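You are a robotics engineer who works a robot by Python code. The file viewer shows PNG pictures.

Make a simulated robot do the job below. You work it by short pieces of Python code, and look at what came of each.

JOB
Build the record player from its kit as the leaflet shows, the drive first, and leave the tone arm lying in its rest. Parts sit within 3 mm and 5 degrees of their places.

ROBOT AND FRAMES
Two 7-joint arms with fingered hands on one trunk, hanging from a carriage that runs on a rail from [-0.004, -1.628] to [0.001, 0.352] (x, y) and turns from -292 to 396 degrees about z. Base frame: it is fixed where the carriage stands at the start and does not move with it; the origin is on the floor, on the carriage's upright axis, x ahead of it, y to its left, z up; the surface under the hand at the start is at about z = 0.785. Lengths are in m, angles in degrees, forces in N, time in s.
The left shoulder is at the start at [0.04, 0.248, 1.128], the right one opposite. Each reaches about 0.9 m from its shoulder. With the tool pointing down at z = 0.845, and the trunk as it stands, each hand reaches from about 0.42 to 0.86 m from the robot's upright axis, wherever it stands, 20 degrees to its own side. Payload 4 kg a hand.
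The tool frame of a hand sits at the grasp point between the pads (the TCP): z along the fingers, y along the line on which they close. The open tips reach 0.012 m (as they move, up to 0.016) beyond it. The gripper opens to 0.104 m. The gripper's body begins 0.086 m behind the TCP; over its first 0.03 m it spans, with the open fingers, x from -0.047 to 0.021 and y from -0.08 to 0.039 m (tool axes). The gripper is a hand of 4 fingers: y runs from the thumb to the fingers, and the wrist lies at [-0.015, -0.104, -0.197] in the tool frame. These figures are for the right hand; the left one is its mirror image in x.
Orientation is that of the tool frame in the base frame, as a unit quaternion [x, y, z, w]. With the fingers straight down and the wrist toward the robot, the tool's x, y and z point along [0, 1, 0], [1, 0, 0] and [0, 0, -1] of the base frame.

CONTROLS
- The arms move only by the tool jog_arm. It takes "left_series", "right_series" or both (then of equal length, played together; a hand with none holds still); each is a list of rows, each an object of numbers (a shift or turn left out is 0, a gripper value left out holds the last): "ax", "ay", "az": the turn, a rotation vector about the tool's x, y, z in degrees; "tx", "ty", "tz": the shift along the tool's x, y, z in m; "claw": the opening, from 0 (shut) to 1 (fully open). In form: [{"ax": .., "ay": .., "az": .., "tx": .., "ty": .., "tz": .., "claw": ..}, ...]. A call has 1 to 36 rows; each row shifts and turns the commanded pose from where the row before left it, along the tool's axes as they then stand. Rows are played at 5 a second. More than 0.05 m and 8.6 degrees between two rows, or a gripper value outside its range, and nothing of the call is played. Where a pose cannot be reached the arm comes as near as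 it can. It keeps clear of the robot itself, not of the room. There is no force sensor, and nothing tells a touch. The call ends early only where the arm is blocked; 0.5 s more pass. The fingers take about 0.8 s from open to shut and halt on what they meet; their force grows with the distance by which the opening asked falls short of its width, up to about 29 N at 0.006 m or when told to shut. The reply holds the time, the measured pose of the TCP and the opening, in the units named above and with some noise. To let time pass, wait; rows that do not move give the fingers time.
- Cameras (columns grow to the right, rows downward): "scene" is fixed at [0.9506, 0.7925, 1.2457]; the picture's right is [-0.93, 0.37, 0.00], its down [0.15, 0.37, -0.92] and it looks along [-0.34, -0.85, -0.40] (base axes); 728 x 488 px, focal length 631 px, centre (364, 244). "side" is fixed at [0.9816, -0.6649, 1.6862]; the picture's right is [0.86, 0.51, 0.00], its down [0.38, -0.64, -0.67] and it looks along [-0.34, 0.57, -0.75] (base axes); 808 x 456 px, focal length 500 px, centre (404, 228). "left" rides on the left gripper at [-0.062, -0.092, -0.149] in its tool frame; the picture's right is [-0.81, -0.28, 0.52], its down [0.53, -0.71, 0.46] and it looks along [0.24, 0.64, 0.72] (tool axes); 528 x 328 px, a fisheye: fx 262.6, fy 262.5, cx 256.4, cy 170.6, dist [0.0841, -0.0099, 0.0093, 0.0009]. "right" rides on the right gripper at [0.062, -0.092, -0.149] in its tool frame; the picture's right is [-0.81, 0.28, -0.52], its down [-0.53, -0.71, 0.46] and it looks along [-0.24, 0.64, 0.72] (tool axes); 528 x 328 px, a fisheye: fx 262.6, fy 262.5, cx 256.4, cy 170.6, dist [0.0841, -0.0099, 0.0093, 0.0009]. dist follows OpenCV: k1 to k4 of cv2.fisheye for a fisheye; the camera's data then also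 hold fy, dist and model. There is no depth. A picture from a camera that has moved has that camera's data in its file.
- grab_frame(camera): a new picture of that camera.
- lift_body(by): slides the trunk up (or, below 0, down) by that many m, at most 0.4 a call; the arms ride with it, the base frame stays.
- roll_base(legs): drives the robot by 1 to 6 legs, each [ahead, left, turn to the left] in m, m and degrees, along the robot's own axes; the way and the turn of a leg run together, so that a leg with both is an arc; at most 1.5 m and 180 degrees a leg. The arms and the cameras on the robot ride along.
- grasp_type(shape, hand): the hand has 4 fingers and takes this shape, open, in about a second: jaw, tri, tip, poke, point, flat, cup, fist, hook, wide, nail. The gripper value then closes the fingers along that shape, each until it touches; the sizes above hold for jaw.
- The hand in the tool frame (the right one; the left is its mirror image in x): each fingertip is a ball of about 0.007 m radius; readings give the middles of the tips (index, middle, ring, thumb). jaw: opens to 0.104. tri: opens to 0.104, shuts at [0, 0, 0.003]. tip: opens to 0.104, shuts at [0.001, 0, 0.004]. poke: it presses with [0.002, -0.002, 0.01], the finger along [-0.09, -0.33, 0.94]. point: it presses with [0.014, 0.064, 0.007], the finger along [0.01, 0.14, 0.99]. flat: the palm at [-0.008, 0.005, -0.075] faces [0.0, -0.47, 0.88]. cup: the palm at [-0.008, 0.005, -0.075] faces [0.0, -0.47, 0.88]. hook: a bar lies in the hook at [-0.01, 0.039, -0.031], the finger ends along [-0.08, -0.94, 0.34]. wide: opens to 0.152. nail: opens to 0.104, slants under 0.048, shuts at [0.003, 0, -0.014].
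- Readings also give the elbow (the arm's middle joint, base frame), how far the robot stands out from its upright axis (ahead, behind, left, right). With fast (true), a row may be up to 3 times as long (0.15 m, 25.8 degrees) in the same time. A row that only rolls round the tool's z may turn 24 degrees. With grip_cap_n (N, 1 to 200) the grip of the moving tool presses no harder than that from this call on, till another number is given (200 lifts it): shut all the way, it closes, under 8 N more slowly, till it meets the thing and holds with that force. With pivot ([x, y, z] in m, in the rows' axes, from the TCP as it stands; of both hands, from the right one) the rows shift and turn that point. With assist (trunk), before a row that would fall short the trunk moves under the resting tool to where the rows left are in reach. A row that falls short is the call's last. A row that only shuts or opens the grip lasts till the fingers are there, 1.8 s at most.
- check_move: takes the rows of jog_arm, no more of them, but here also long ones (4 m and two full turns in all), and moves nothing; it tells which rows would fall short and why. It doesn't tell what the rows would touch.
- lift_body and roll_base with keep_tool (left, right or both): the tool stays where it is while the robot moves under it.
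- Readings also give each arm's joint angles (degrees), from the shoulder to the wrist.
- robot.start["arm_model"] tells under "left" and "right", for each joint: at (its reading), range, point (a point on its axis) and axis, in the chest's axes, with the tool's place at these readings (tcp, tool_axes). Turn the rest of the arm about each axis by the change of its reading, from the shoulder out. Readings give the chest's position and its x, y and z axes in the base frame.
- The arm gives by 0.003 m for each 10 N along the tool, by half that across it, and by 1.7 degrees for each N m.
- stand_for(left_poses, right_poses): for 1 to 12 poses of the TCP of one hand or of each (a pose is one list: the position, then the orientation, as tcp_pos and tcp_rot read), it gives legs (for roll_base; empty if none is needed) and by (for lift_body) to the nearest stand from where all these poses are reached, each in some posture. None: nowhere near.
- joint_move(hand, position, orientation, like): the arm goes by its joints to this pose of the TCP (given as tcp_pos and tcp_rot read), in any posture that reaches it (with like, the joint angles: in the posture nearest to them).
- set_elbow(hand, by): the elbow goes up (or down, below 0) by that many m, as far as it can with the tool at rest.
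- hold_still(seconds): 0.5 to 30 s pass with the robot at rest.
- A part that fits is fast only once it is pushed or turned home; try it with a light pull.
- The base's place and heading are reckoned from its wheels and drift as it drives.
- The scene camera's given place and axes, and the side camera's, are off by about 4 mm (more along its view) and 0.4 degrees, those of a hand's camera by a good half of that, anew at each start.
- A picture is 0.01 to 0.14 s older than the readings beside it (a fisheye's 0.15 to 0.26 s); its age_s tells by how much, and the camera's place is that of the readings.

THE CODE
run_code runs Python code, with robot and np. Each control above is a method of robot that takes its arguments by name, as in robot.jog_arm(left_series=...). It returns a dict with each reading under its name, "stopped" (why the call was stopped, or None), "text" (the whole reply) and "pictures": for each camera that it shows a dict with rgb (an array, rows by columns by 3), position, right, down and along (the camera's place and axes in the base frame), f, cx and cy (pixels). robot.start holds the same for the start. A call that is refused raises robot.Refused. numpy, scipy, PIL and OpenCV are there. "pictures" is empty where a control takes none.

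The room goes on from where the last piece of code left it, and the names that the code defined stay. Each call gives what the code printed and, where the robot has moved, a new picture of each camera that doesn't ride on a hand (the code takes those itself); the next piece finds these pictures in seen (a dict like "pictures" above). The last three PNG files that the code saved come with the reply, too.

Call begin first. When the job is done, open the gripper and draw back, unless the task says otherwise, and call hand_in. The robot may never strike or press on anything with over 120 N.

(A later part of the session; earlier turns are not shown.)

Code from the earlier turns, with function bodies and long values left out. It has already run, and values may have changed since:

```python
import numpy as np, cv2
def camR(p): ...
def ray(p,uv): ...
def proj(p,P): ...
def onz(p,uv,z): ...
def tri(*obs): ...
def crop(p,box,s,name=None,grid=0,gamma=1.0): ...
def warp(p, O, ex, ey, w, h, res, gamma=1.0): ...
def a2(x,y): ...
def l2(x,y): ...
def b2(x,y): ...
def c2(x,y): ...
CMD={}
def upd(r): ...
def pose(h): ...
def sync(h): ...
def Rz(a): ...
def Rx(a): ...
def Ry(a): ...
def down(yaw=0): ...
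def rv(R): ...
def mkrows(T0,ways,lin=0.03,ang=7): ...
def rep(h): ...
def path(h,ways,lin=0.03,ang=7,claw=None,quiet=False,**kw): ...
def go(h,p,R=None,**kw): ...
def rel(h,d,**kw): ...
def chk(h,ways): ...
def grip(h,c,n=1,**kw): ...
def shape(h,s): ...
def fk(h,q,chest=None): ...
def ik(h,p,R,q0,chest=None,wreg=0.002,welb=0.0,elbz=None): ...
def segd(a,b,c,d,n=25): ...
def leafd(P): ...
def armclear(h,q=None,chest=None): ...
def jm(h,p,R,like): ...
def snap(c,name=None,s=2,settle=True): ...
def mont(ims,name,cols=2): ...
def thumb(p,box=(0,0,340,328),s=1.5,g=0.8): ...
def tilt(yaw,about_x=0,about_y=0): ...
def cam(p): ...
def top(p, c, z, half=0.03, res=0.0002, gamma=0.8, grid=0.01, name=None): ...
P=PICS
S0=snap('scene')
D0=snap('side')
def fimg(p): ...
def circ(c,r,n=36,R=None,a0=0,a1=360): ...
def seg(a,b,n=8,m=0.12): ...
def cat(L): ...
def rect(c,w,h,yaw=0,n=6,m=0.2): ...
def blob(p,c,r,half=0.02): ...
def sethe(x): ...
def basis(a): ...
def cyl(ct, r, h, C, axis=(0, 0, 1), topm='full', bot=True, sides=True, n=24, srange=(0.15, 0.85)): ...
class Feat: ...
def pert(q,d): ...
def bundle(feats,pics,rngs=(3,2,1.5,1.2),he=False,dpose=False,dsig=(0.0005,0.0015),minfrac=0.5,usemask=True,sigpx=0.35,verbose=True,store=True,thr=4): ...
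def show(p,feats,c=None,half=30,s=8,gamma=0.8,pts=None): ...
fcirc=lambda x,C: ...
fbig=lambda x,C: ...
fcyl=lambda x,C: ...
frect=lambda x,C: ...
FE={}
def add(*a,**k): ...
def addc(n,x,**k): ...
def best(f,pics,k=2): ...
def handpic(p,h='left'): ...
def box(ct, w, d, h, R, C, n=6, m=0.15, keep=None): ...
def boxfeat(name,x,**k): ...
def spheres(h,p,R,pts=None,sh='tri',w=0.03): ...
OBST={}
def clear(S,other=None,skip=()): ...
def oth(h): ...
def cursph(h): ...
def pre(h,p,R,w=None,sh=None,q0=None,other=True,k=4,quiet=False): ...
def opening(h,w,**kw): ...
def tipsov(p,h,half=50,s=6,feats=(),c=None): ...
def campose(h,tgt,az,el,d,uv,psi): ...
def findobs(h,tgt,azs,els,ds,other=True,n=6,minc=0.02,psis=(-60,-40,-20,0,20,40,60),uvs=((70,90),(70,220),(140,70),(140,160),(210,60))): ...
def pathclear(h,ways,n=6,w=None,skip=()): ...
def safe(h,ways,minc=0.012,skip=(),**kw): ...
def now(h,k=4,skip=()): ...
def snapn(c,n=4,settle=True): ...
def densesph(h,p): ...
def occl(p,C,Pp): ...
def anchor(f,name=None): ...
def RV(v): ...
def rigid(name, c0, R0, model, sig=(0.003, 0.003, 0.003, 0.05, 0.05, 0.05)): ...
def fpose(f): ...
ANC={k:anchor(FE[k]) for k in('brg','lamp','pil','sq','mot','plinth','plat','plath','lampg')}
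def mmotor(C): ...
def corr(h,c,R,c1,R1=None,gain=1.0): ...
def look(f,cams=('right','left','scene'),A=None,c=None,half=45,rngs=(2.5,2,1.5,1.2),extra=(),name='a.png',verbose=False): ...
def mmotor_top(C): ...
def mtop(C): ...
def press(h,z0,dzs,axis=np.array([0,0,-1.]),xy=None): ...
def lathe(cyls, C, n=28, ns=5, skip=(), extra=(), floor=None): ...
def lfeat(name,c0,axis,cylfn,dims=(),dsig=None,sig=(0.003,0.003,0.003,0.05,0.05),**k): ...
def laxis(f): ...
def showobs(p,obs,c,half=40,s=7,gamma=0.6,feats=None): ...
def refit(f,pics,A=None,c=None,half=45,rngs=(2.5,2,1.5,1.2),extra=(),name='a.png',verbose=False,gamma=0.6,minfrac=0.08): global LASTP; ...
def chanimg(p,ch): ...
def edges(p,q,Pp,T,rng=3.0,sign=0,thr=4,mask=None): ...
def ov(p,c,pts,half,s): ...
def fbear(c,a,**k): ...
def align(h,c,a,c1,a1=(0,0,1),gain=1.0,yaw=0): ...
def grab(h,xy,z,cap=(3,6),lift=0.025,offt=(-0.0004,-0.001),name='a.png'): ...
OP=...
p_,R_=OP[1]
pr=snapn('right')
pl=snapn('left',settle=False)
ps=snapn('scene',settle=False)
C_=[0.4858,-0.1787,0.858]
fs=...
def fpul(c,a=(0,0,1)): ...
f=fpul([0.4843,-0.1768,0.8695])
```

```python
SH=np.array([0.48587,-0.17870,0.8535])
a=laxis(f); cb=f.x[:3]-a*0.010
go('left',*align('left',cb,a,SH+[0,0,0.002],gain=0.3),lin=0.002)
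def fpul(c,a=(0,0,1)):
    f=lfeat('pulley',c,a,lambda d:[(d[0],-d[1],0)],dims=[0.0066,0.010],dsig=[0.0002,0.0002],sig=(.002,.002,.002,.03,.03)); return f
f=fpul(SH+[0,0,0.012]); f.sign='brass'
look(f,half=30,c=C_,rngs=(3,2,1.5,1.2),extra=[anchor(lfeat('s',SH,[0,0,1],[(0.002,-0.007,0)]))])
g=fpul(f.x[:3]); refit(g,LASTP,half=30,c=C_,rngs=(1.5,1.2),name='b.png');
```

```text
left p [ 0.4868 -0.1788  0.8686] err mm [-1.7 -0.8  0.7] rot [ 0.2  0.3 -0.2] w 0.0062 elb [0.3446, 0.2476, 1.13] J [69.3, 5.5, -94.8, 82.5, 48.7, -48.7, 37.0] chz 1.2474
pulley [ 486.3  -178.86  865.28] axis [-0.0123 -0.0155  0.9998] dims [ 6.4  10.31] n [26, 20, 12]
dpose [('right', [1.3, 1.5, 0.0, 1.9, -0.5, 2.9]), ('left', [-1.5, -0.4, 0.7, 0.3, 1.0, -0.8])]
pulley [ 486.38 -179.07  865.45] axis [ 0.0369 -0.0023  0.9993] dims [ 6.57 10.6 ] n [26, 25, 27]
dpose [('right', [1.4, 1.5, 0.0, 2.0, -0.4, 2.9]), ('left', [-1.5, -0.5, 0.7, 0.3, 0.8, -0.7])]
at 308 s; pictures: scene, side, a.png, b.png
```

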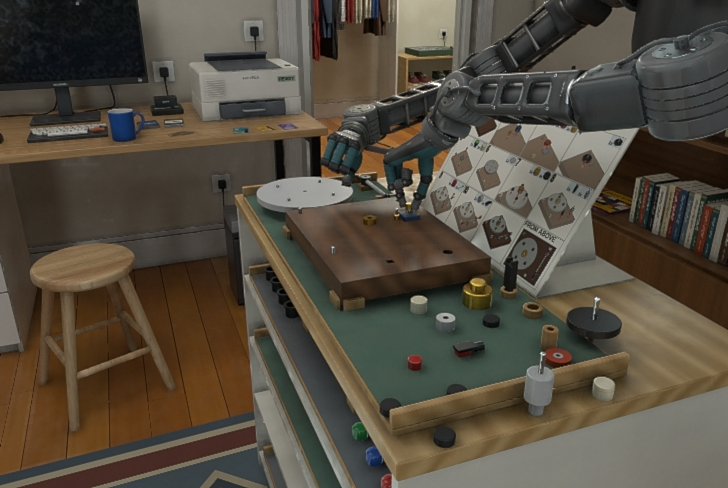

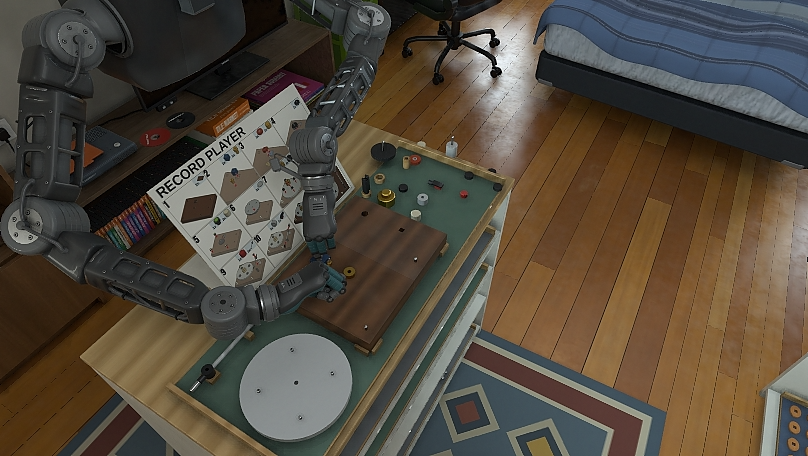

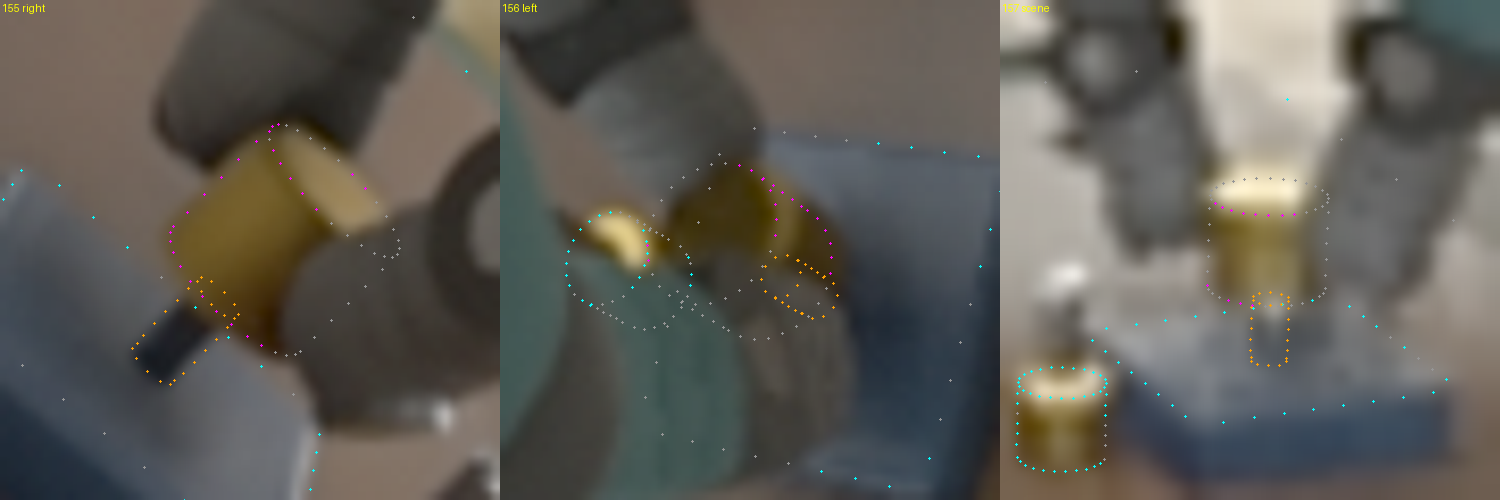

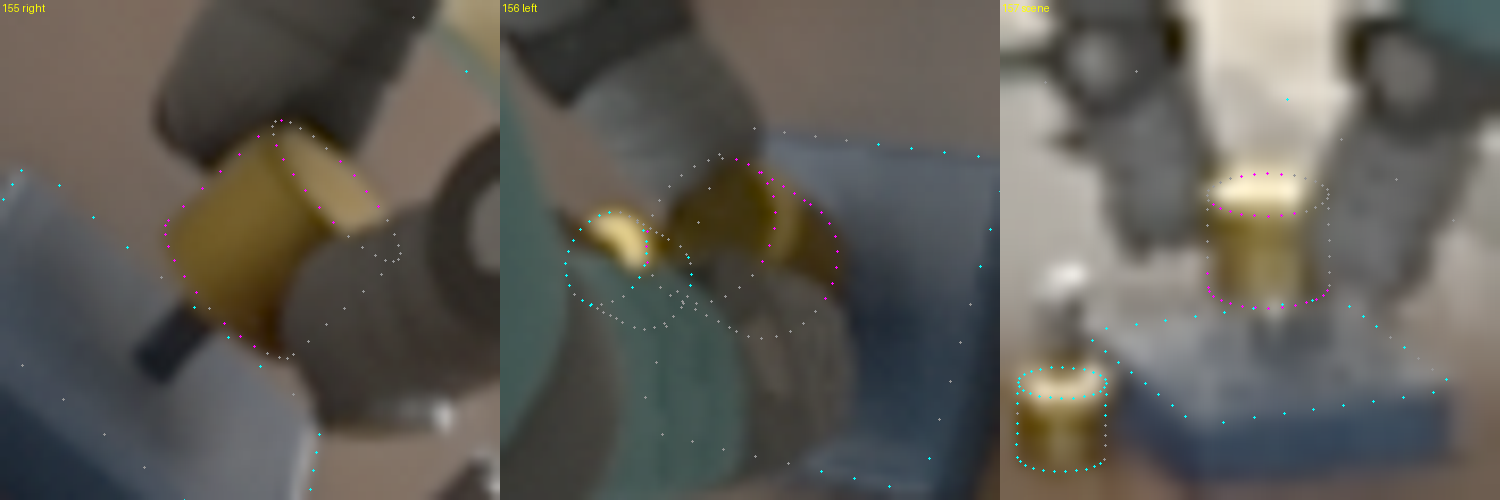

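```python
rel('left',[-0.0003,0.0002,-0.001],lin=0.001,quiet=True)
rel('left',[0,0,-0.004],lin=0.001)
f=fpul(SH+[0,0,0.007]); look(f,half=30,c=C_,rngs=(3,2,1.5,1.2));
```

```text
left p [ 0.4878 -0.1802  0.8628] err mm [-0.4 -2.4 -0.1] rot [-0.1  0.4 -0.2] w 0.0063 elb [0.3422, 0.252, 1.1294] J [68.7, 5.3, -95.0, 82.0, 48.2, -48.2, 37.0] chz 1.2474
pulley [ 486.29 -178.89  859.44] axis [0.0601 0.0003 0.9982] dims [ 6.62 10.35] n [26, 22, 23]
dpose [('right', [1.1, 1.4, 0.1, 1.3, -2.0, 2.3]), ('left', [-1.6, -0.5, 0.1, -0.0, 1.3, 0.4])]
at 310 s; pictures: scene, side, a.png
```

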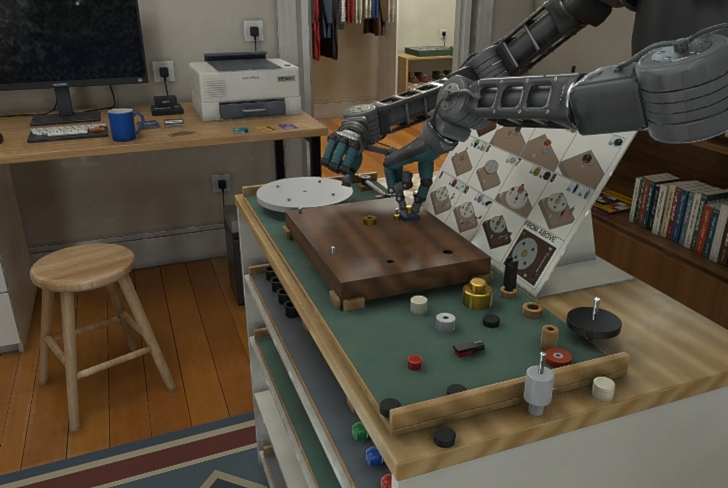

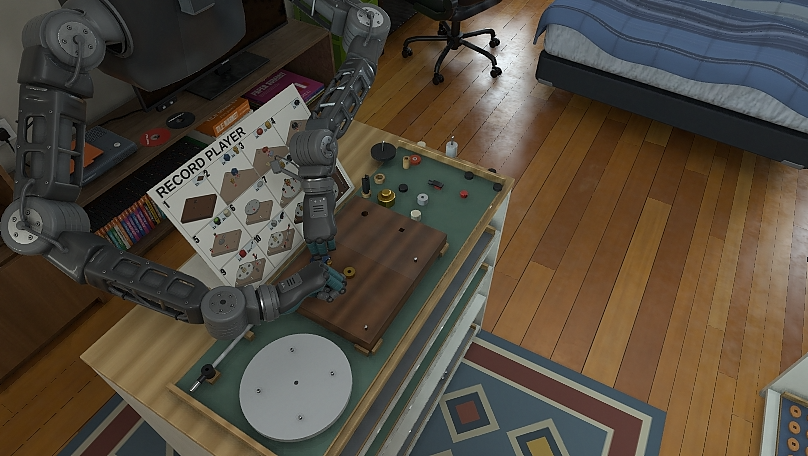

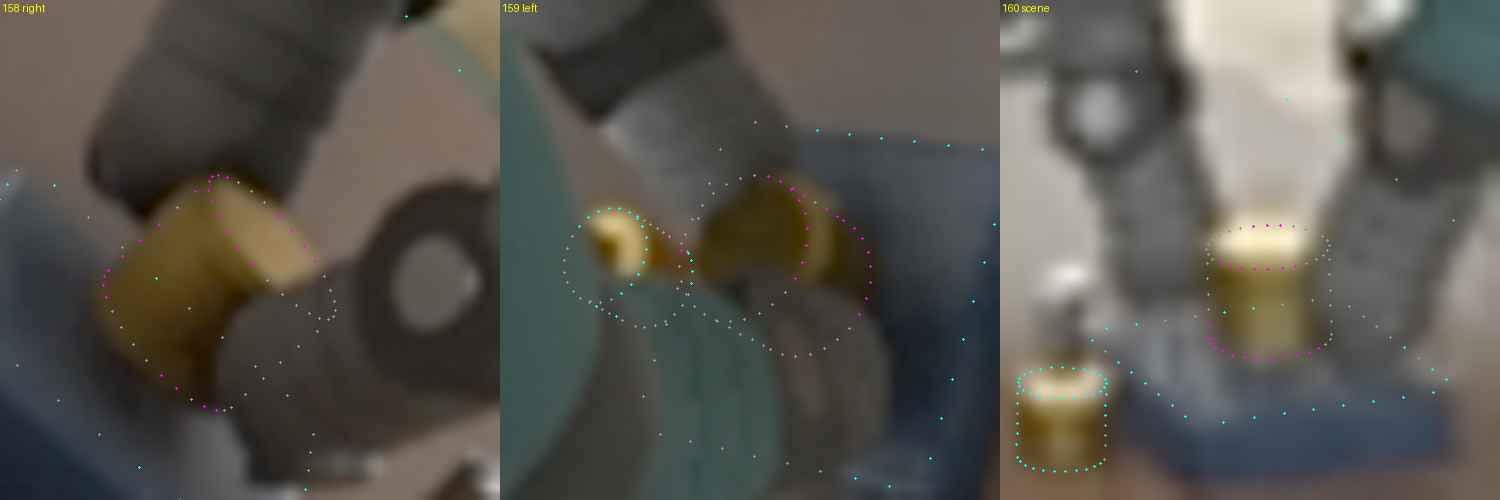

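```python
rel('left',[0,0,-0.0025],lin=0.001)
opening('left',0.021)
rel('left',[0,0,0.018],lin=0.004,quiet=True)
f=fpul(SH+[0,0,0.004]); look(f,half=30,c=C_,rngs=(3,2,1.5,1.2),name='a.png')
grip('left',0,n=4,grip_cap_n=3)
xy=CMD['left'][0][:2].copy()
go('left',np.r_[xy,f.x[2]+0.015],lin=0.003)
press('left',f.x[2]+0.012,[0,0.0025,0.005])
pr=snapn('right'); show(pr,[],c=C_,half=36,s=7,gamma=0.6).save('b.png')
go('left',np.r_[xy,0.882],lin=0.004)
f=fpul(f.x[:3]); look(f,half=30,c=C_,rngs=(3,2,1.5,1.2),name='c.png');
```

```text
left p [ 0.4873 -0.1787  0.8599] err mm [-0.9 -0.9 -0.5] rot [ 0.1  0.3 -0.1] w 0.0063 elb [0.3414, 0.2486, 1.1249] J [68.5, 5.3, -95.1, 81.8, 48.1, -48.0, 36.9] chz 1.2474
left width 0.0218 tips [[0.0004, 0.019, 0.0041], [0.0089, -0.0048, -0.0491], [0.0253, -0.0072, -0.0559], [-0.0001, -0.0185, 0.0025]] None
pulley [ 485.98 -178.68  856.81] axis [-0.0133  0.0118  0.9998] dims [ 6.76 10.47] n [51, 37, 47]
dpose [('right', [1.2, 1.4, 0.1, 1.7, -0.2, 2.2]), ('left', [-1.7, -0.3, 0.5, 2.8, 2.6, -1.5])]
left width 0.0001 tips [[-0.0024, 0.0049, 0.0042], [0.0079, -0.0037, -0.0513], [0.0255, -0.0057, -0.0596], [-0.0002, -0.006, 0.0032]] None
left p [ 0.4866 -0.1791  0.8717] err mm [-1.6 -1.3 -0.1] rot [ 0.1  0.3 -0.1] w 0.0001 elb [0.3447, 0.2501, 1.1351] J [70.1, 5.6, -95.1, 83.1, 49.2, -48.8, 37.5] chz 1.2465
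dz 0.0 err [-1.4 -1.7  1.2] fk [-1.4 -2.4 -0.2] rot [ 0.1  0.3 -0.1] tips [[-2.4, 4.9, 4.2], [6.9, -4.6, -52.0], [-0.2, -6.0, 3.2]] w 0.0001
dz 2.5 err [-1.7 -3.1  2.4] fk [-1.9 -3.3  1.7] rot [-0.1  0.5 -0.3] tips [[-1.9, 3.9, 3.7], [6.9, -4.6, -52.0], [-0.2, -6.0, 3.2]] w 0.0001
dz 5.0 err [-1.5 -3.3  4.6] fk [-0.7 -3.   4.3] rot [-0.2  0.5 -0.3] tips [[-1.9, 3.9, 3.7], [6.9, -4.6, -52.0], [1.0, -5.3, 2.0]] w 0.0001
left p [ 0.4862 -0.179   0.8825] err mm [-2.  -1.2  0.5] rot [ 0.2  0.3 -0.2] w 0.0001 elb [0.3431, 0.2511, 1.1358] J [70.6, 5.9, -94.2, 84.1, 49.6, -50.0, 37.4] chz 1.2465
pulley [ 485.93 -178.78  856.9 ] axis [-0.0193 -0.0703  0.9973] dims [6.82 9.99] n [53, 35, 44]
dpose [('right', [1.2, 1.4, -0.1, 2.1, 0.3, 2.2]), ('left', [-2.2, -0.9, -0.0, 2.5, 1.7, -1.5])]
at 323 s; pictures: scene, side, a.png, b.png, c.png
```

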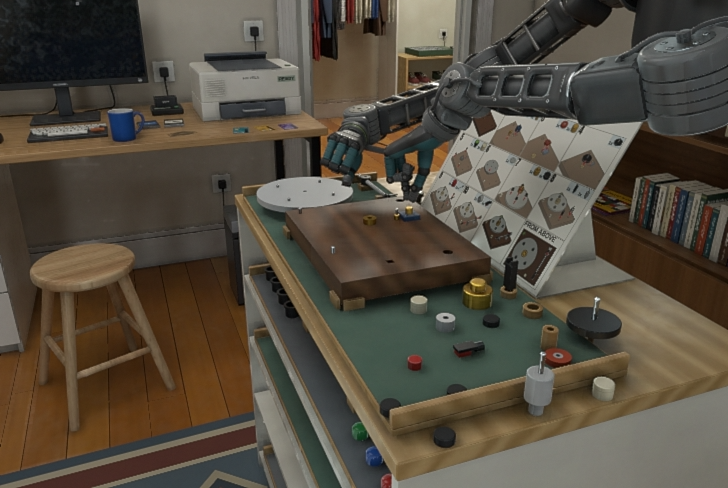

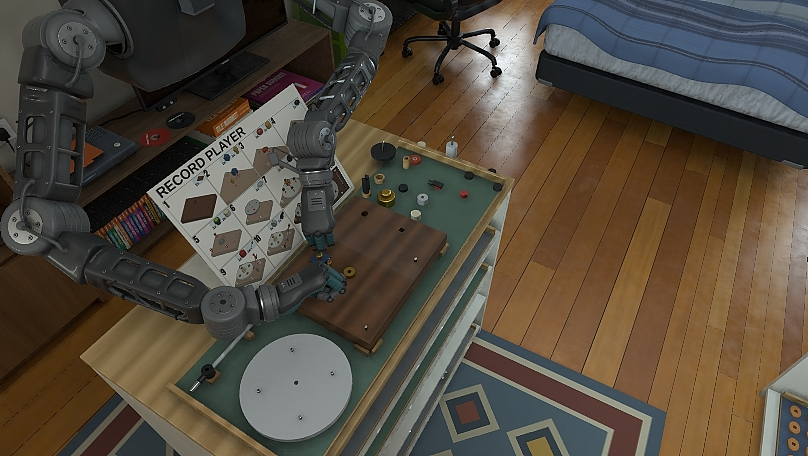

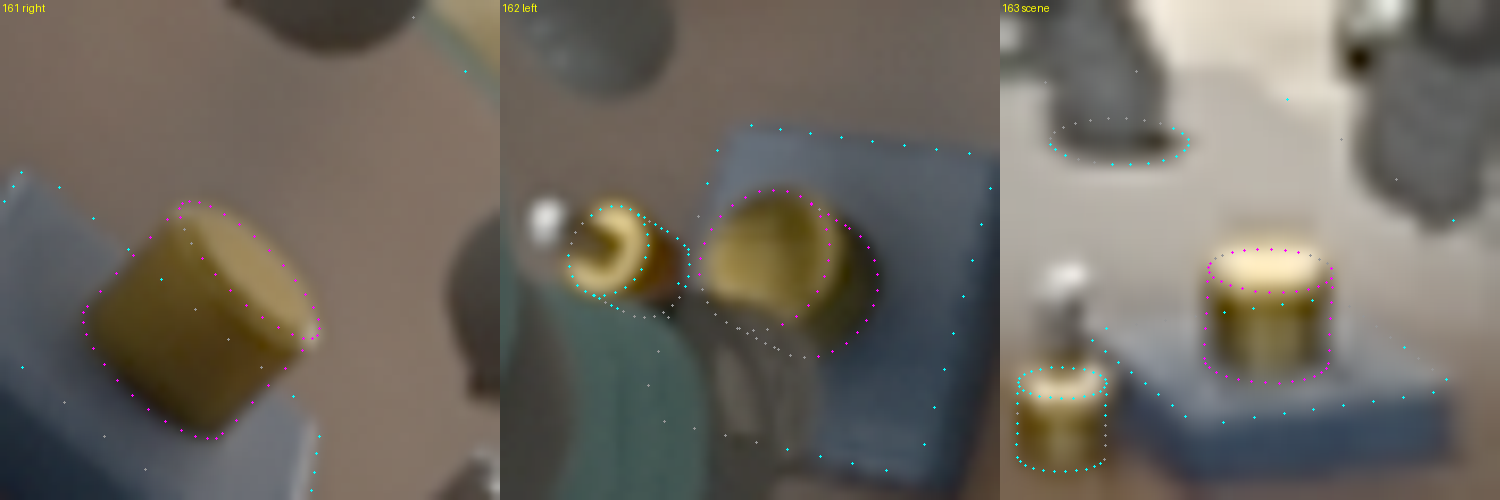

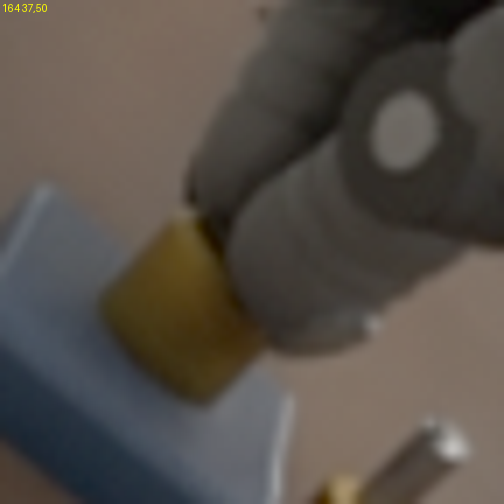

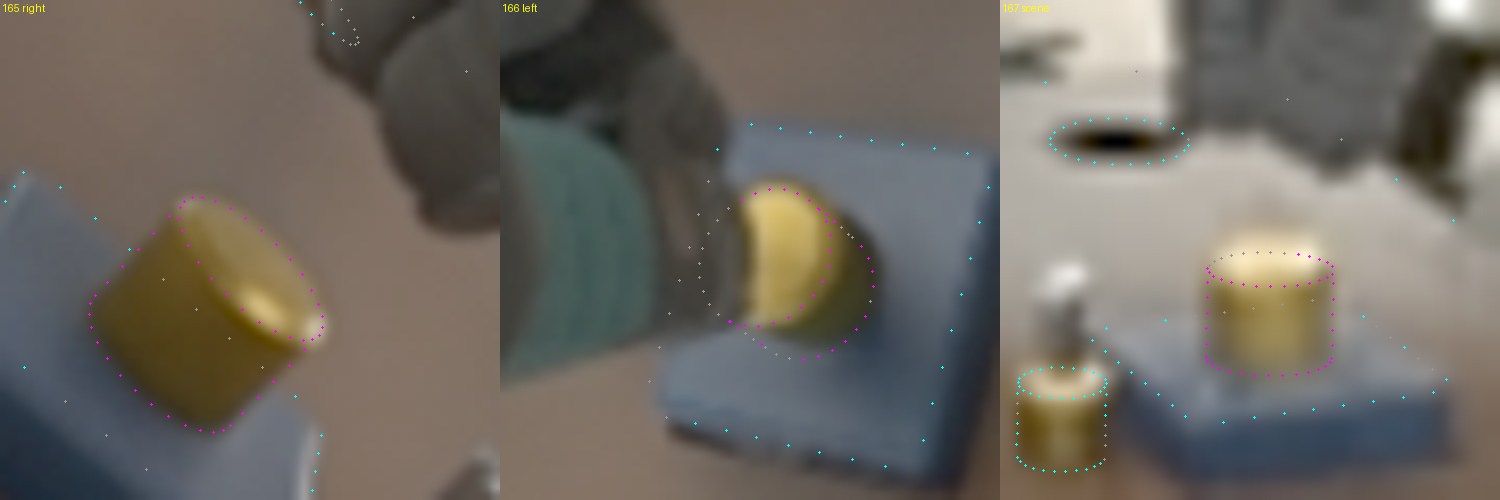

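```python
opening('left',0.021)
go('left',np.r_[xy,0.8595],lin=0.004)
grip('left',0,n=3,grip_cap_n=3)
pa=snapn('right')
press('left',0.8595,[-0.0015,-0.003])
pb=snapn('right')
mont([show(p,[],c=C_,half=30,s=8,gamma=0.6) for p in(pa,pb)],'b.png',2)
go('left',np.r_[xy,0.8605],lin=0.002,quiet=True)
opening('left',0.024)
path('left',[(np.r_[xy,0.885],None,0.005),([0.515,-0.15,0.885],None)])
f=fpul([0.4859,-0.1787,0.8568]); look(f,half=30,c=C_,rngs=(2,1.5,1.2),name='a.png');
```

```text
left width 0.0193 tips [[0.0002, 0.0169, 0.004], [0.0088, -0.0039, -0.0479], [0.0248, -0.0066, -0.0548], [-0.0002, -0.0195, 0.0028]] None
left p [ 0.4878 -0.179   0.8601] err mm [-0.4 -1.2  0.6] rot [ 0.   0.4 -0.2] w 0.0193 elb [0.3432, 0.2461, 1.1242] J [68.5, 5.3, -95.0, 81.7, 48.1, -48.0, 36.9] chz 1.2465
left width 0.0072 tips [[-0.0009, 0.011, 0.0052], [0.0085, -0.0038, -0.052], [0.0253, -0.0067, -0.0605], [-0.0011, -0.0137, 0.0032]] None
dz -1.5 err [-1.  -1.7 -0.1] fk [-1.9 -2.6 -0.7] rot [ 0.1  0.3 -0.3] tips [[-0.9, 11.0, 5.2], [8.5, -3.8, -52.0], [-1.1, -13.7, 3.2]] w 0.0069
dz -3.0 err [-0.9 -2.5  0. ] fk [-1.2 -2.1 -0.9] rot [ 0.1  0.3 -0.3] tips [[-0.9, 11.0, 5.2], [9.1, -4.1, -52.4], [-1.1, -13.7, 3.2]] w 0.0066
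left width 0.0277 tips [[0.0003, 0.0207, 0.0038], [0.0089, -0.0031, -0.0477], [0.0252, -0.0071, -0.0552], [-0.0004, -0.0215, 0.0031]] None
left p [ 0.5147 -0.1522  0.8859] err mm [-0.3 -2.2  0.9] rot [-0.   0.3 -0.2] w 0.0271 elb [0.3449, 0.2707, 1.1391] J [71.0, 9.3, -93.2, 82.9, 53.4, -47.9, 31.8] chz 1.2487
pulley [ 485.69 -179.55  857.13] axis [ 0.0179 -0.0819  0.9965] dims [ 6.62 10.12] n [52, 49, 32]
dpose [('right', [1.3, 1.6, -0.3, 3.0, -0.0, 2.9]), ('left', [-1.2, -0.6, 0.4, 2.1, 3.2, -1.3])]
at 337 s; pictures: scene, side, b.png, a.png
```

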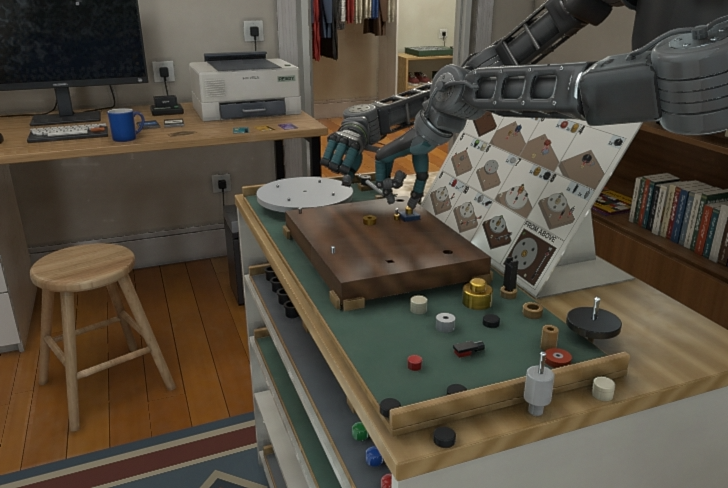

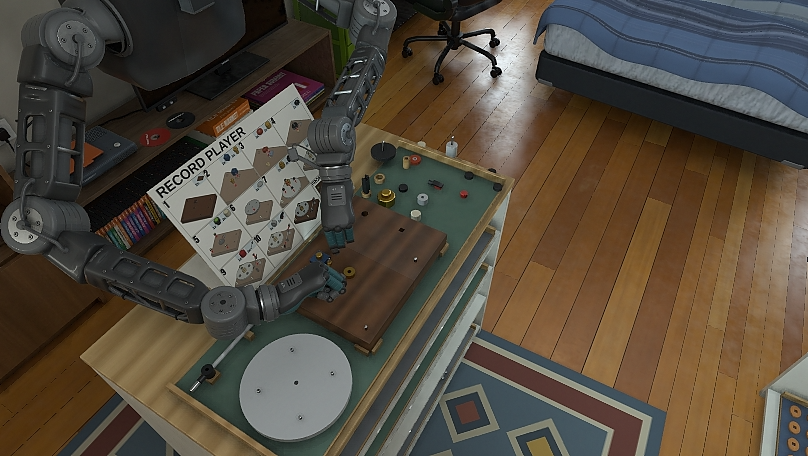

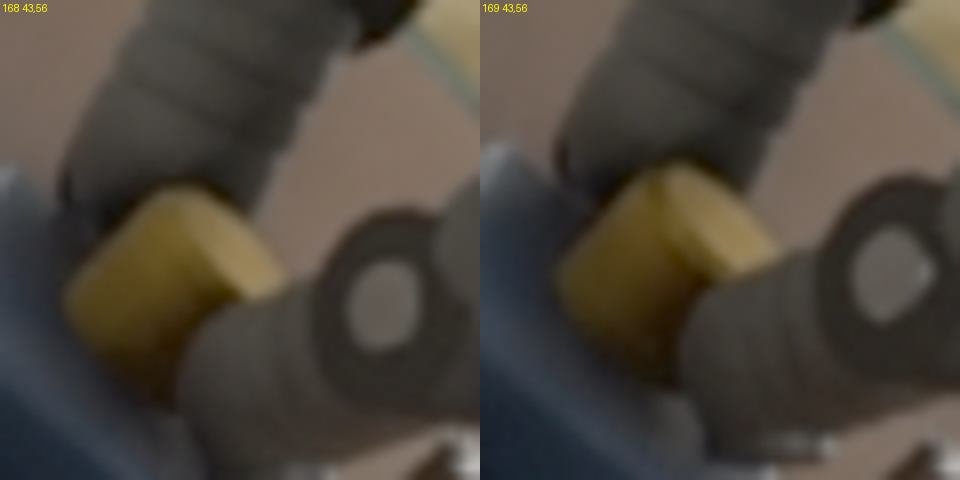

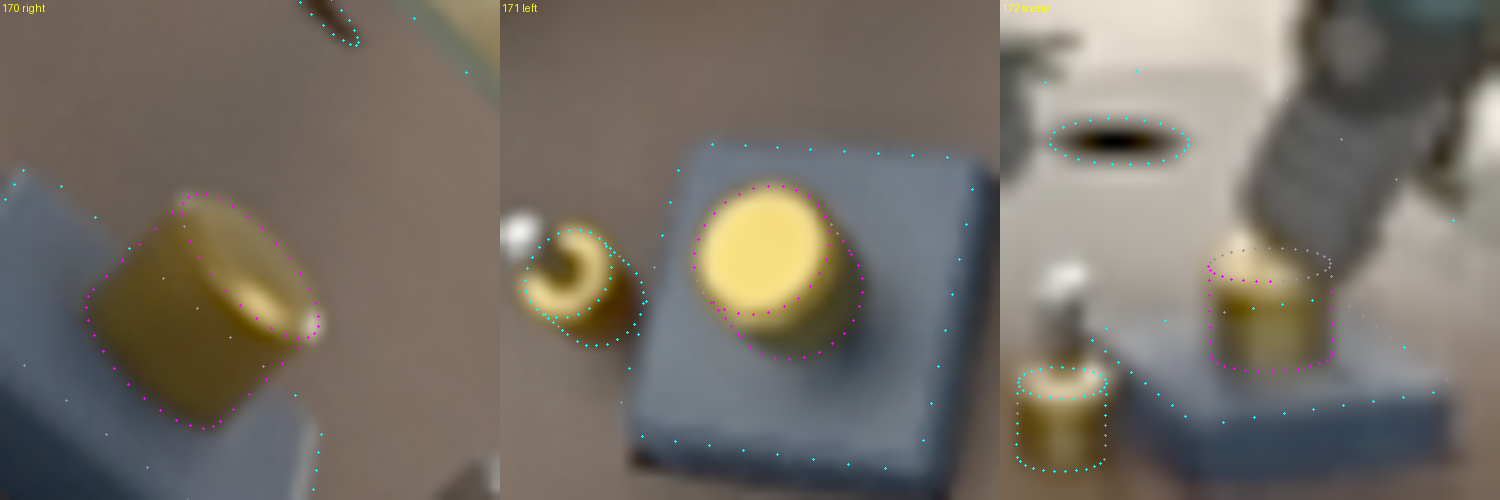

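```python
for p in(pa,pb): p['dpose']=LASTP[0]['dpose'].copy()
mont([showobs(p,[],[0.4858,-0.1787,0.848],50,7,0.5,feats=[ANC['motor'],ANC['mot'],ANC['post']]) for p in(pa,pb,LASTP[0],P[161])],'a.png',2)
```

```text
at 337 s; pictures: a.png
```

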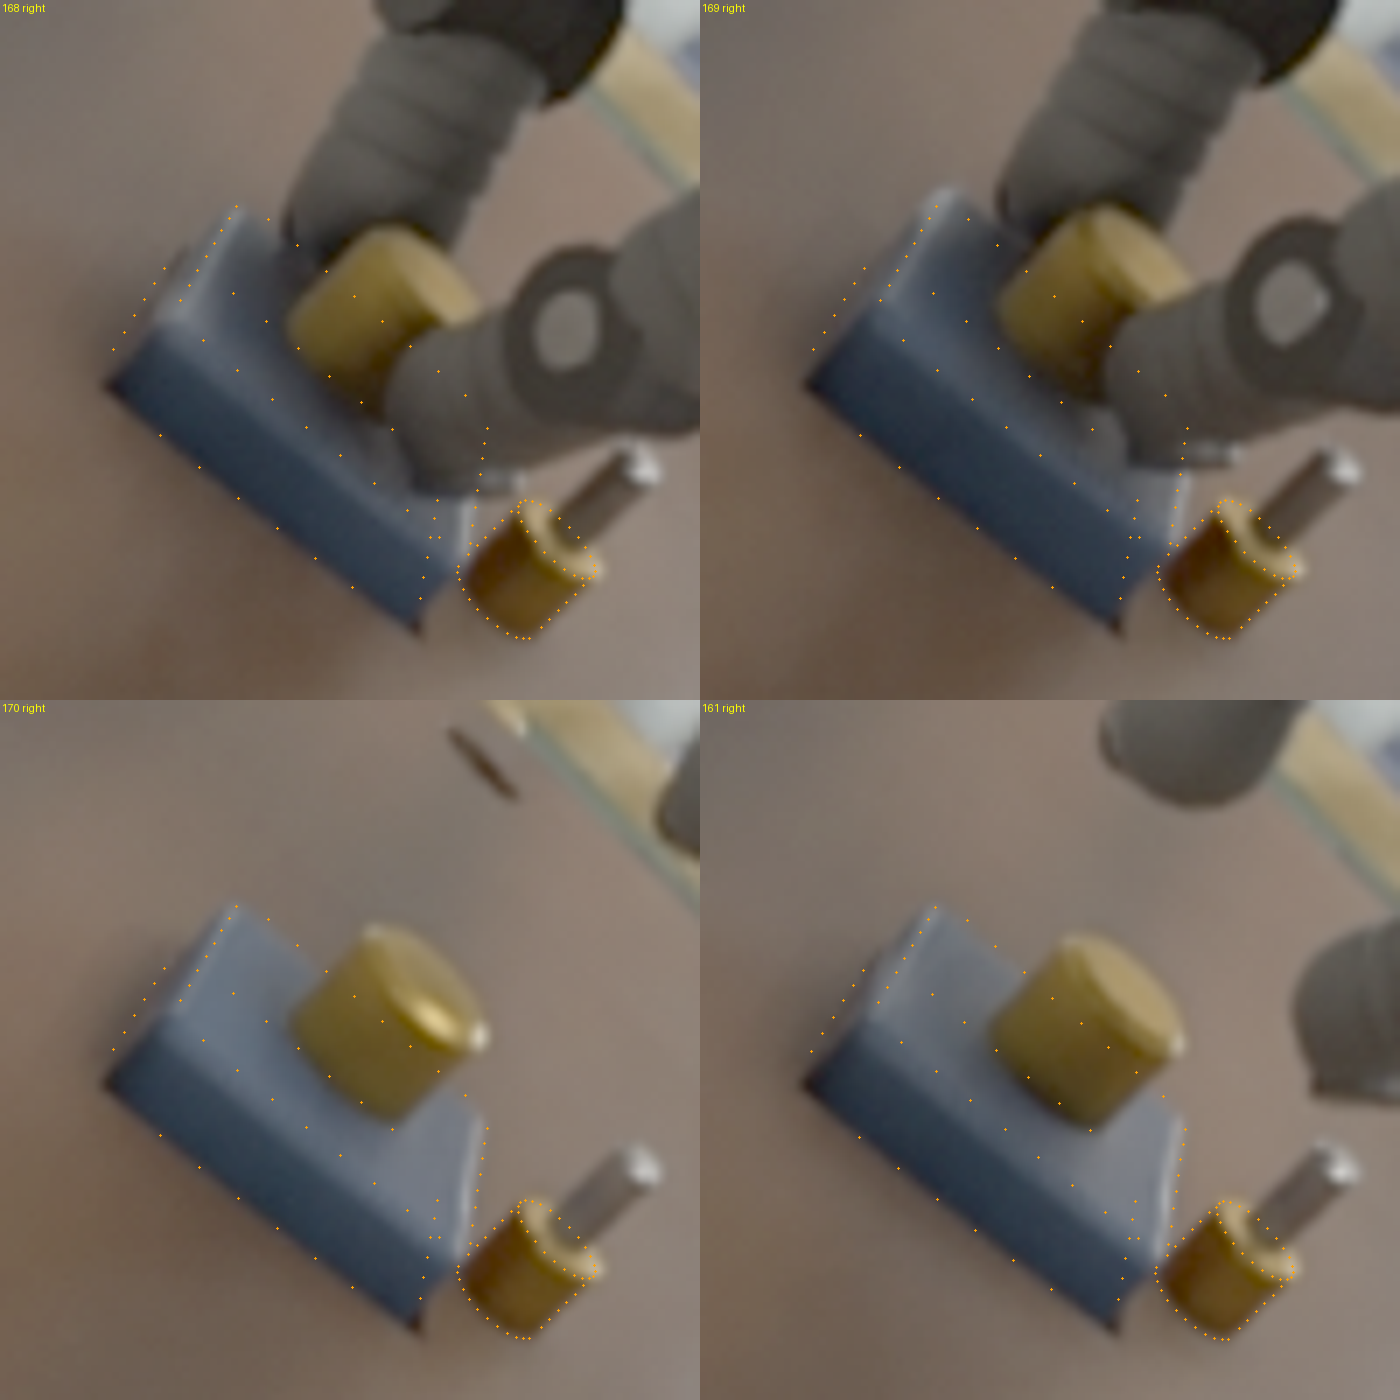

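```python
opening('left',0.018)
xy=np.array([0.4858+0.0016,-0.1787+0.0008])
path('left',[(np.r_[xy,0.882],down(-45)),(np.r_[xy,0.862],None,0.004)])
press('left',0.8585,[0,0.004,0.008,0.012])
pa=snapn('right')
go('left',np.r_[xy,0.8595],lin=0.003)
grip('left',0,n=3,grip_cap_n=3)
pa2=snapn('right')
press('left',0.8595,[-0.0015,-0.003])
pb=snapn('right')
for p in(pa,pa2,pb): p['dpose']=LASTP[0]['dpose'].copy()
mont([showobs(p,[],[0.4858,-0.1787,0.848],50,5,0.5,feats=[ANC['motor'],ANC['mot'],ANC['post']]) for p in(pa,pa2,pb)],'a.png',3)
```

```text
left width 0.0204 tips [[0.0001, 0.0166, 0.0039], [0.0089, -0.0031, -0.0477], [0.0252, -0.0071, -0.0552], [0.0006, -0.0188, 0.0033]] None
left p [ 0.4868 -0.1791  0.862 ] err mm [-0.6 -1.2  0. ] rot [-0.   0.4 -0.3] w 0.0204 elb [0.3436, 0.2393, 1.1288] J [68.2, 4.2, -95.0, 82.5, 43.2, -52.6, 46.3] chz 1.2481
dz 0.0 err [-1.5 -2.   1.3] fk [-1.1 -3.5 -0.1] rot [-0.   0.4 -0.3] tips [[0.1, 16.6, 3.9], [8.9, -3.1, -47.7], [0.6, -18.8, 3.3]] w 0.0204
dz 4.0 err [ 0.6 -2.9  4.7] fk [ 0.4 -4.1  4.2] rot [-0.1  0.1 -0.3] tips [[-0.6, 16.1, 4.2], [8.9, -3.1, -47.7], [0.6, -18.8, 3.3]] w 0.0184
dz 8.0 err [-0.4 -4.1  7.7] fk [-0.2 -5.3  7. ] rot [-0.   0.4 -0.3] tips [[-0.6, 16.1, 4.2], [9.9, -2.3, -46.0], [0.1, -17.9, 2.5]] w 0.0196
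dz 12.0 err [ 0.5 -3.6 12.1] fk [ 1.1 -3.6 12.7] rot [-0.1  0.3 -0.3] tips [[-1.1, 15.6, 4.0], [9.9, -2.3, -46.0], [-1.0, -18.4, 2.8]] w 0.0191
left p [ 0.4868 -0.1802  0.8606] err mm [-0.6 -2.3  1.1] rot [ 0.   0.3 -0.3] w 0.0184 elb [0.3445, 0.2391, 1.122] J [67.7, 4.1, -94.7, 82.3, 42.8, -52.7, 46.1] chz 1.2487
left width 0.012 tips [[-0.0008, 0.0127, 0.0038], [0.0093, -0.0037, -0.0523], [0.025, -0.0057, -0.0605], [0.0001, -0.0143, 0.0032]] None
dz -1.5 err [-0.6 -1.5  0.2] fk [-0.4 -1.8  0.2] rot [ 0.   0.3 -0.3] tips [[-0.8, 12.7, 3.8], [9.2, -2.6, -52.9], [0.5, -12.8, 3.2]] w 0.0119
dz -3.0 err [ 0.1 -0.7  0.1] fk [-0.7 -1.7  0.5] rot [ 0.   0.3 -0.3] tips [[-0.8, 12.7, 3.8], [9.2, -2.6, -52.9], [0.5, -12.8, 3.2]] w 0.0119
at 353 s; pictures: scene, side, a.png
```

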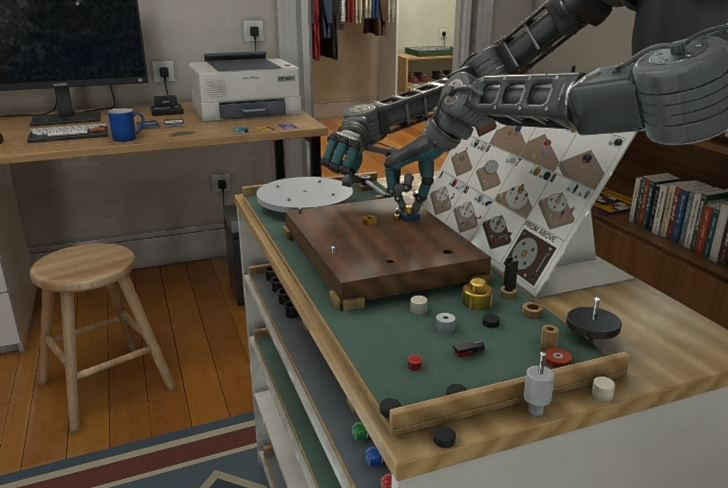

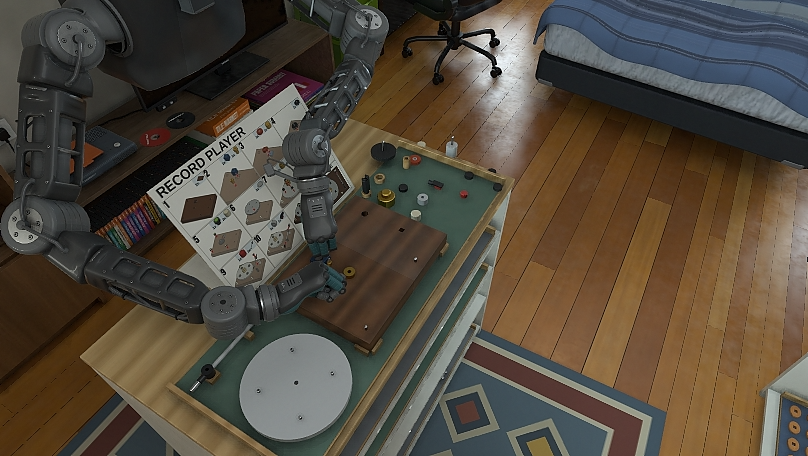

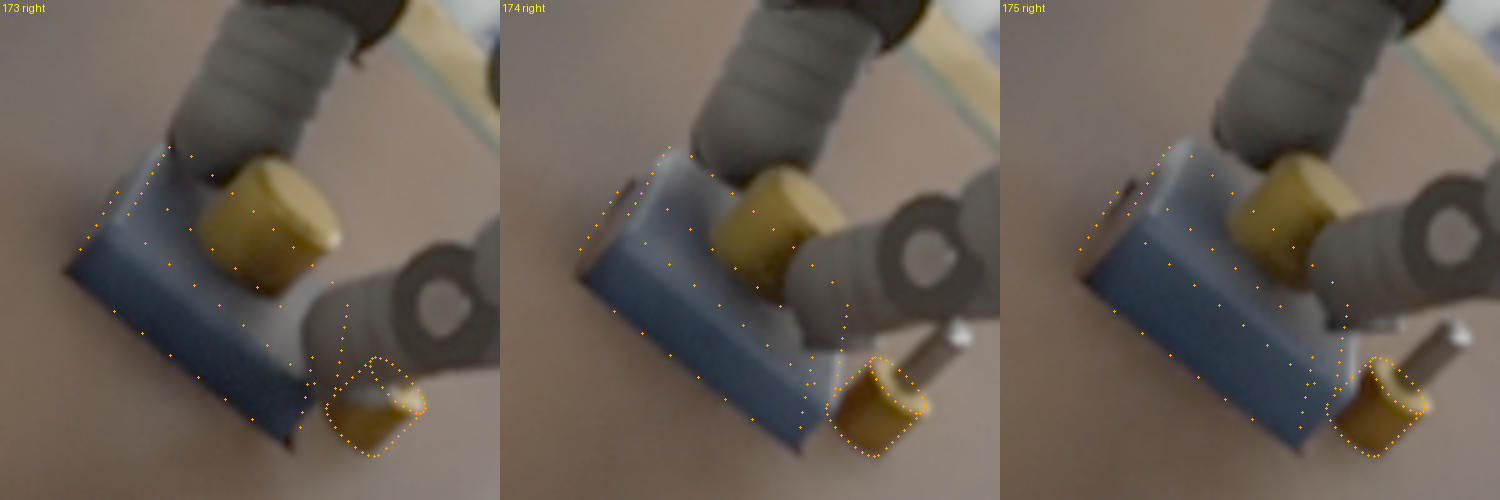

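```python
go('left',np.r_[xy,0.8592],lin=0.002,quiet=True)
opening('left',0.024)
path('left',[(np.r_[xy,0.885],None,0.005),([0.52,-0.10,0.91],None)])
OBST['pulley']=(0.4858,-0.1787,0.007,0.84,0.8575)
safe('left',[([0.50,0.12,0.92],down(-70))],minc=0.015)
def plinthcheck(pics):
    x0=FE['plinth'].x
    def mdl(C):
        return cat([rect([0,0,0],x0[3],x0[4],0,20,0.05)]+[circ(Rz(-np.degrees(x0[5]))@(FE[k].x[:3]-x0[:3]),FE[k].x[3],24) for k in PLH])
    f=rigid('plinth',x0[:3],Rz(np.degrees(x0[5])),mdl,sig=(.003,.003,1e-5,1e-6,1e-6,.02))
    bundle([f],pics,rngs=(2,1.5,1.2),minfrac=0.1,verbose=False); print('plinth shift mm',np.round((f.x[:3]-x0[:3])*1000,2),'deg',np.round(np.degrees(f.x[5]),3))
PLH=['pil','lamp']
plinthcheck([S0,D0]); plinthcheck([snapn('scene'),snapn('side')])
```

```text
left width 0.024 tips [[0.0, 0.0204, 0.0039], [0.0076, -0.0038, -0.0471], [0.0247, -0.0071, -0.0558], [0.0014, -0.0215, 0.0031]] None
left p [ 0.5189 -0.1016  0.9112] err mm [-1.1 -1.6  1.2] rot [ 0.   0.3 -0.3] w 0.024 elb [0.3441, 0.315, 1.1539] J [73.3, 17.0, -92.1, 92.1, 51.2, -53.1, 39.7] chz 1.2475
path left ikerr 0.0000 [ 73.  52. -90. 106.  90. -45. -22.] plinth 62, rest 69, clamp 75, motor 95
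left p [0.4992 0.1181 0.9212] err mm [-0.8 -1.9  1.2] rot [-0.4  0.2 -0.1] w 0.024 elb [0.2541, 0.484, 1.1875] J [74.3, 52.1, -91.2, 105.4, 90.5, -44.2, -22.0] chz 1.2492
plinth shift mm [-0.03 -0.08  0.  ] deg -0.005
plinth shift mm [ 0.08 -0.14  0.  ] deg -0.021
at 360 s; pictures: scene, side
```

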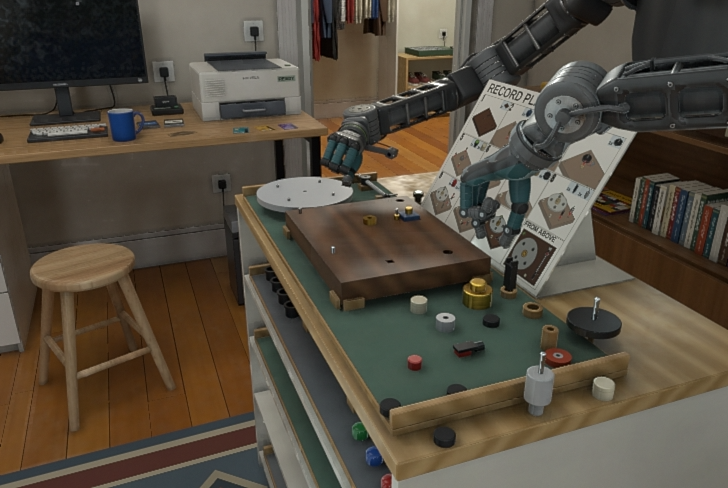

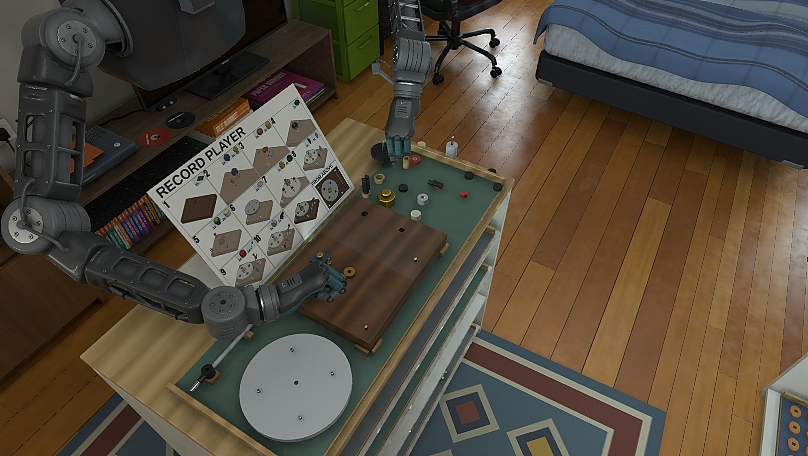

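```python
shape('left','tri'); opening('left',0.041)
for yw in(-35,-25,-15,-5): pre('left',[0.477,0.2512,0.8072],down(yw),w=0.041,q0=[77,61,-97,119,39,-62,73],k=7)
```

```text
left tri 0.1004 [[-0.0076, 0.0553, 0.0043], [0.0091, 0.0537, 0.003], [0.0247, -0.0071, -0.0558], [-0.0004, -0.0598, 0.0018]] None
left width 0.041 tips [[-0.0093, 0.0277, 0.0041], [0.0079, 0.0286, 0.0041], [0.0247, -0.0071, -0.0558], [0.0002, -0.0291, 0.003]] None
pre left [  76.   66. -114.  109.   46.  -24.   34.] err 0.0000 0.0 | mat 0, idler 3, rail 7, tube 8, table 10, fly 27, knob2 29
pre left [  70.   66. -108.  112.   34.  -32.   52.] err 0.0000 0.0 | mat 0, idler 3, table 10, rail 11, tube 13, fly 21, knob2 35
pre left [  67.   65. -104.  114.   26.  -40.   66.] err 0.0000 0.0 | mat 0, idler 3, table 10, fly 15, rail 17, tube 17, flypin 37
pre left [  65.   64. -103.  115.   22.  -48.   78.] err 0.0000 0.0 | mat 0, idler 3, fly 10, table 10, rail 16, tube 20, flypin 31
at 363 s; pictures: scene, side
```

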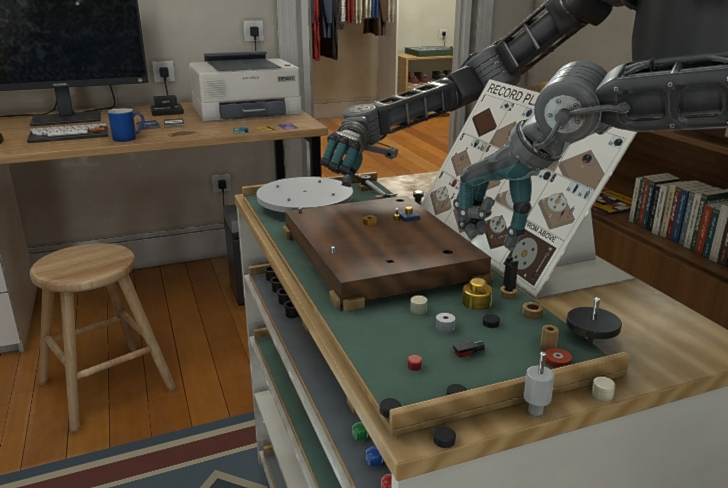

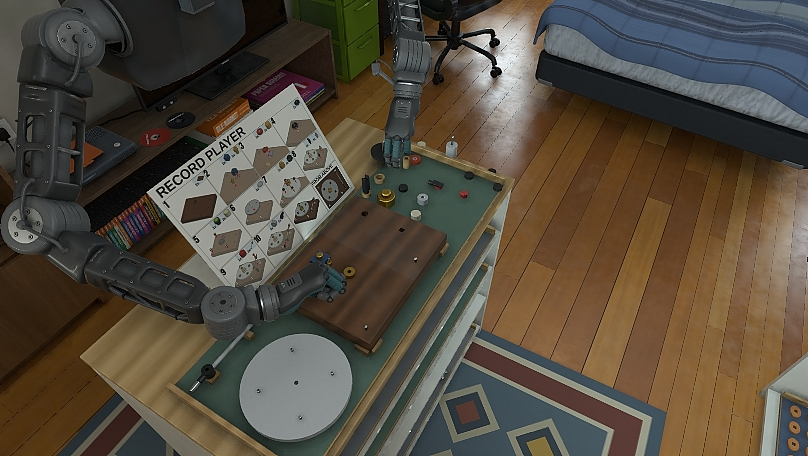

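```python
safe('left',[([0.477,0.2512,0.90],down(-20)),([0.477,0.2512,0.832],None,0.012)],skip=('idler',))
pl=snapn('left')
IDL=[(0.0165,-0.008,0)]
f=lfeat('idler',[0.477,0.2512,0.8039],[0,0,1],IDL,sig=(.002,.002,1e-5,1e-5,1e-5),extra=[(0.006,0),(0.0024,0)],skip=[(0,0),(0,2)])
refit(f,[pl],A=[],half=40,name='b.png')
grab('left',f.x[:2],0.8068,cap=(3,5),offt=(-0.0003,0.0))
```

```text
path left ikerr 0.0000 [ 59.  68. -92. 116.  35. -40.  51.] tube 16, rail 23, mat 25, fly 26
left p [0.4767 0.2501 0.8315] err mm [-0.3 -1.1 -0.5] rot [-0.2  0.1  0. ] w 0.041 elb [0.1706, 0.5374, 1.1764] J [61.6, 68.4, -94.8, 116.0, 34.6, -39.3, 52.5] chz 1.2492
idler [478.25 252.26 803.9 ] axis [-0. -0.  1.] dims [] n [64]
dpose []
left p [0.4788 0.2497 0.8076] err mm [ 0.4 -2.8  0.8] rot [-0.2  0.1  0. ] w 0.0411 elb [0.1723, 0.5321, 1.1619] J [58.9, 66.4, -94.7, 112.6, 31.7, -37.2, 54.0] chz 1.2493
left width 0.0278 tips [[-0.0085, 0.0192, 0.0041], [0.0089, 0.0199, 0.0033], [0.0257, -0.0063, -0.0577], [-0.0001, -0.0218, 0.0025]] None
left width 0.0235 tips [[-0.0085, 0.0192, 0.0041], [0.008, 0.019, 0.0048], [0.0247, -0.0047, -0.0633], [-0.0001, -0.0218, 0.0025]] None
left p [0.4768 0.2523 0.8313] err mm [-1.6 -0.2 -0.5] rot [-0.1  0.2  0. ] w 0.0233 elb [0.1678, 0.5378, 1.1732] J [60.9, 68.4, -93.8, 115.7, 35.2, -39.3, 51.7] chz 1.2493
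0.0233 [[-0.0085, 0.0192, 0.0041], [0.008, 0.019, 0.0048], [0.0256, -0.0055, -0.0637], [-0.0001, -0.0218, 0.0025]]
at 373 s; pictures: scene, side, b.png, a.png
```

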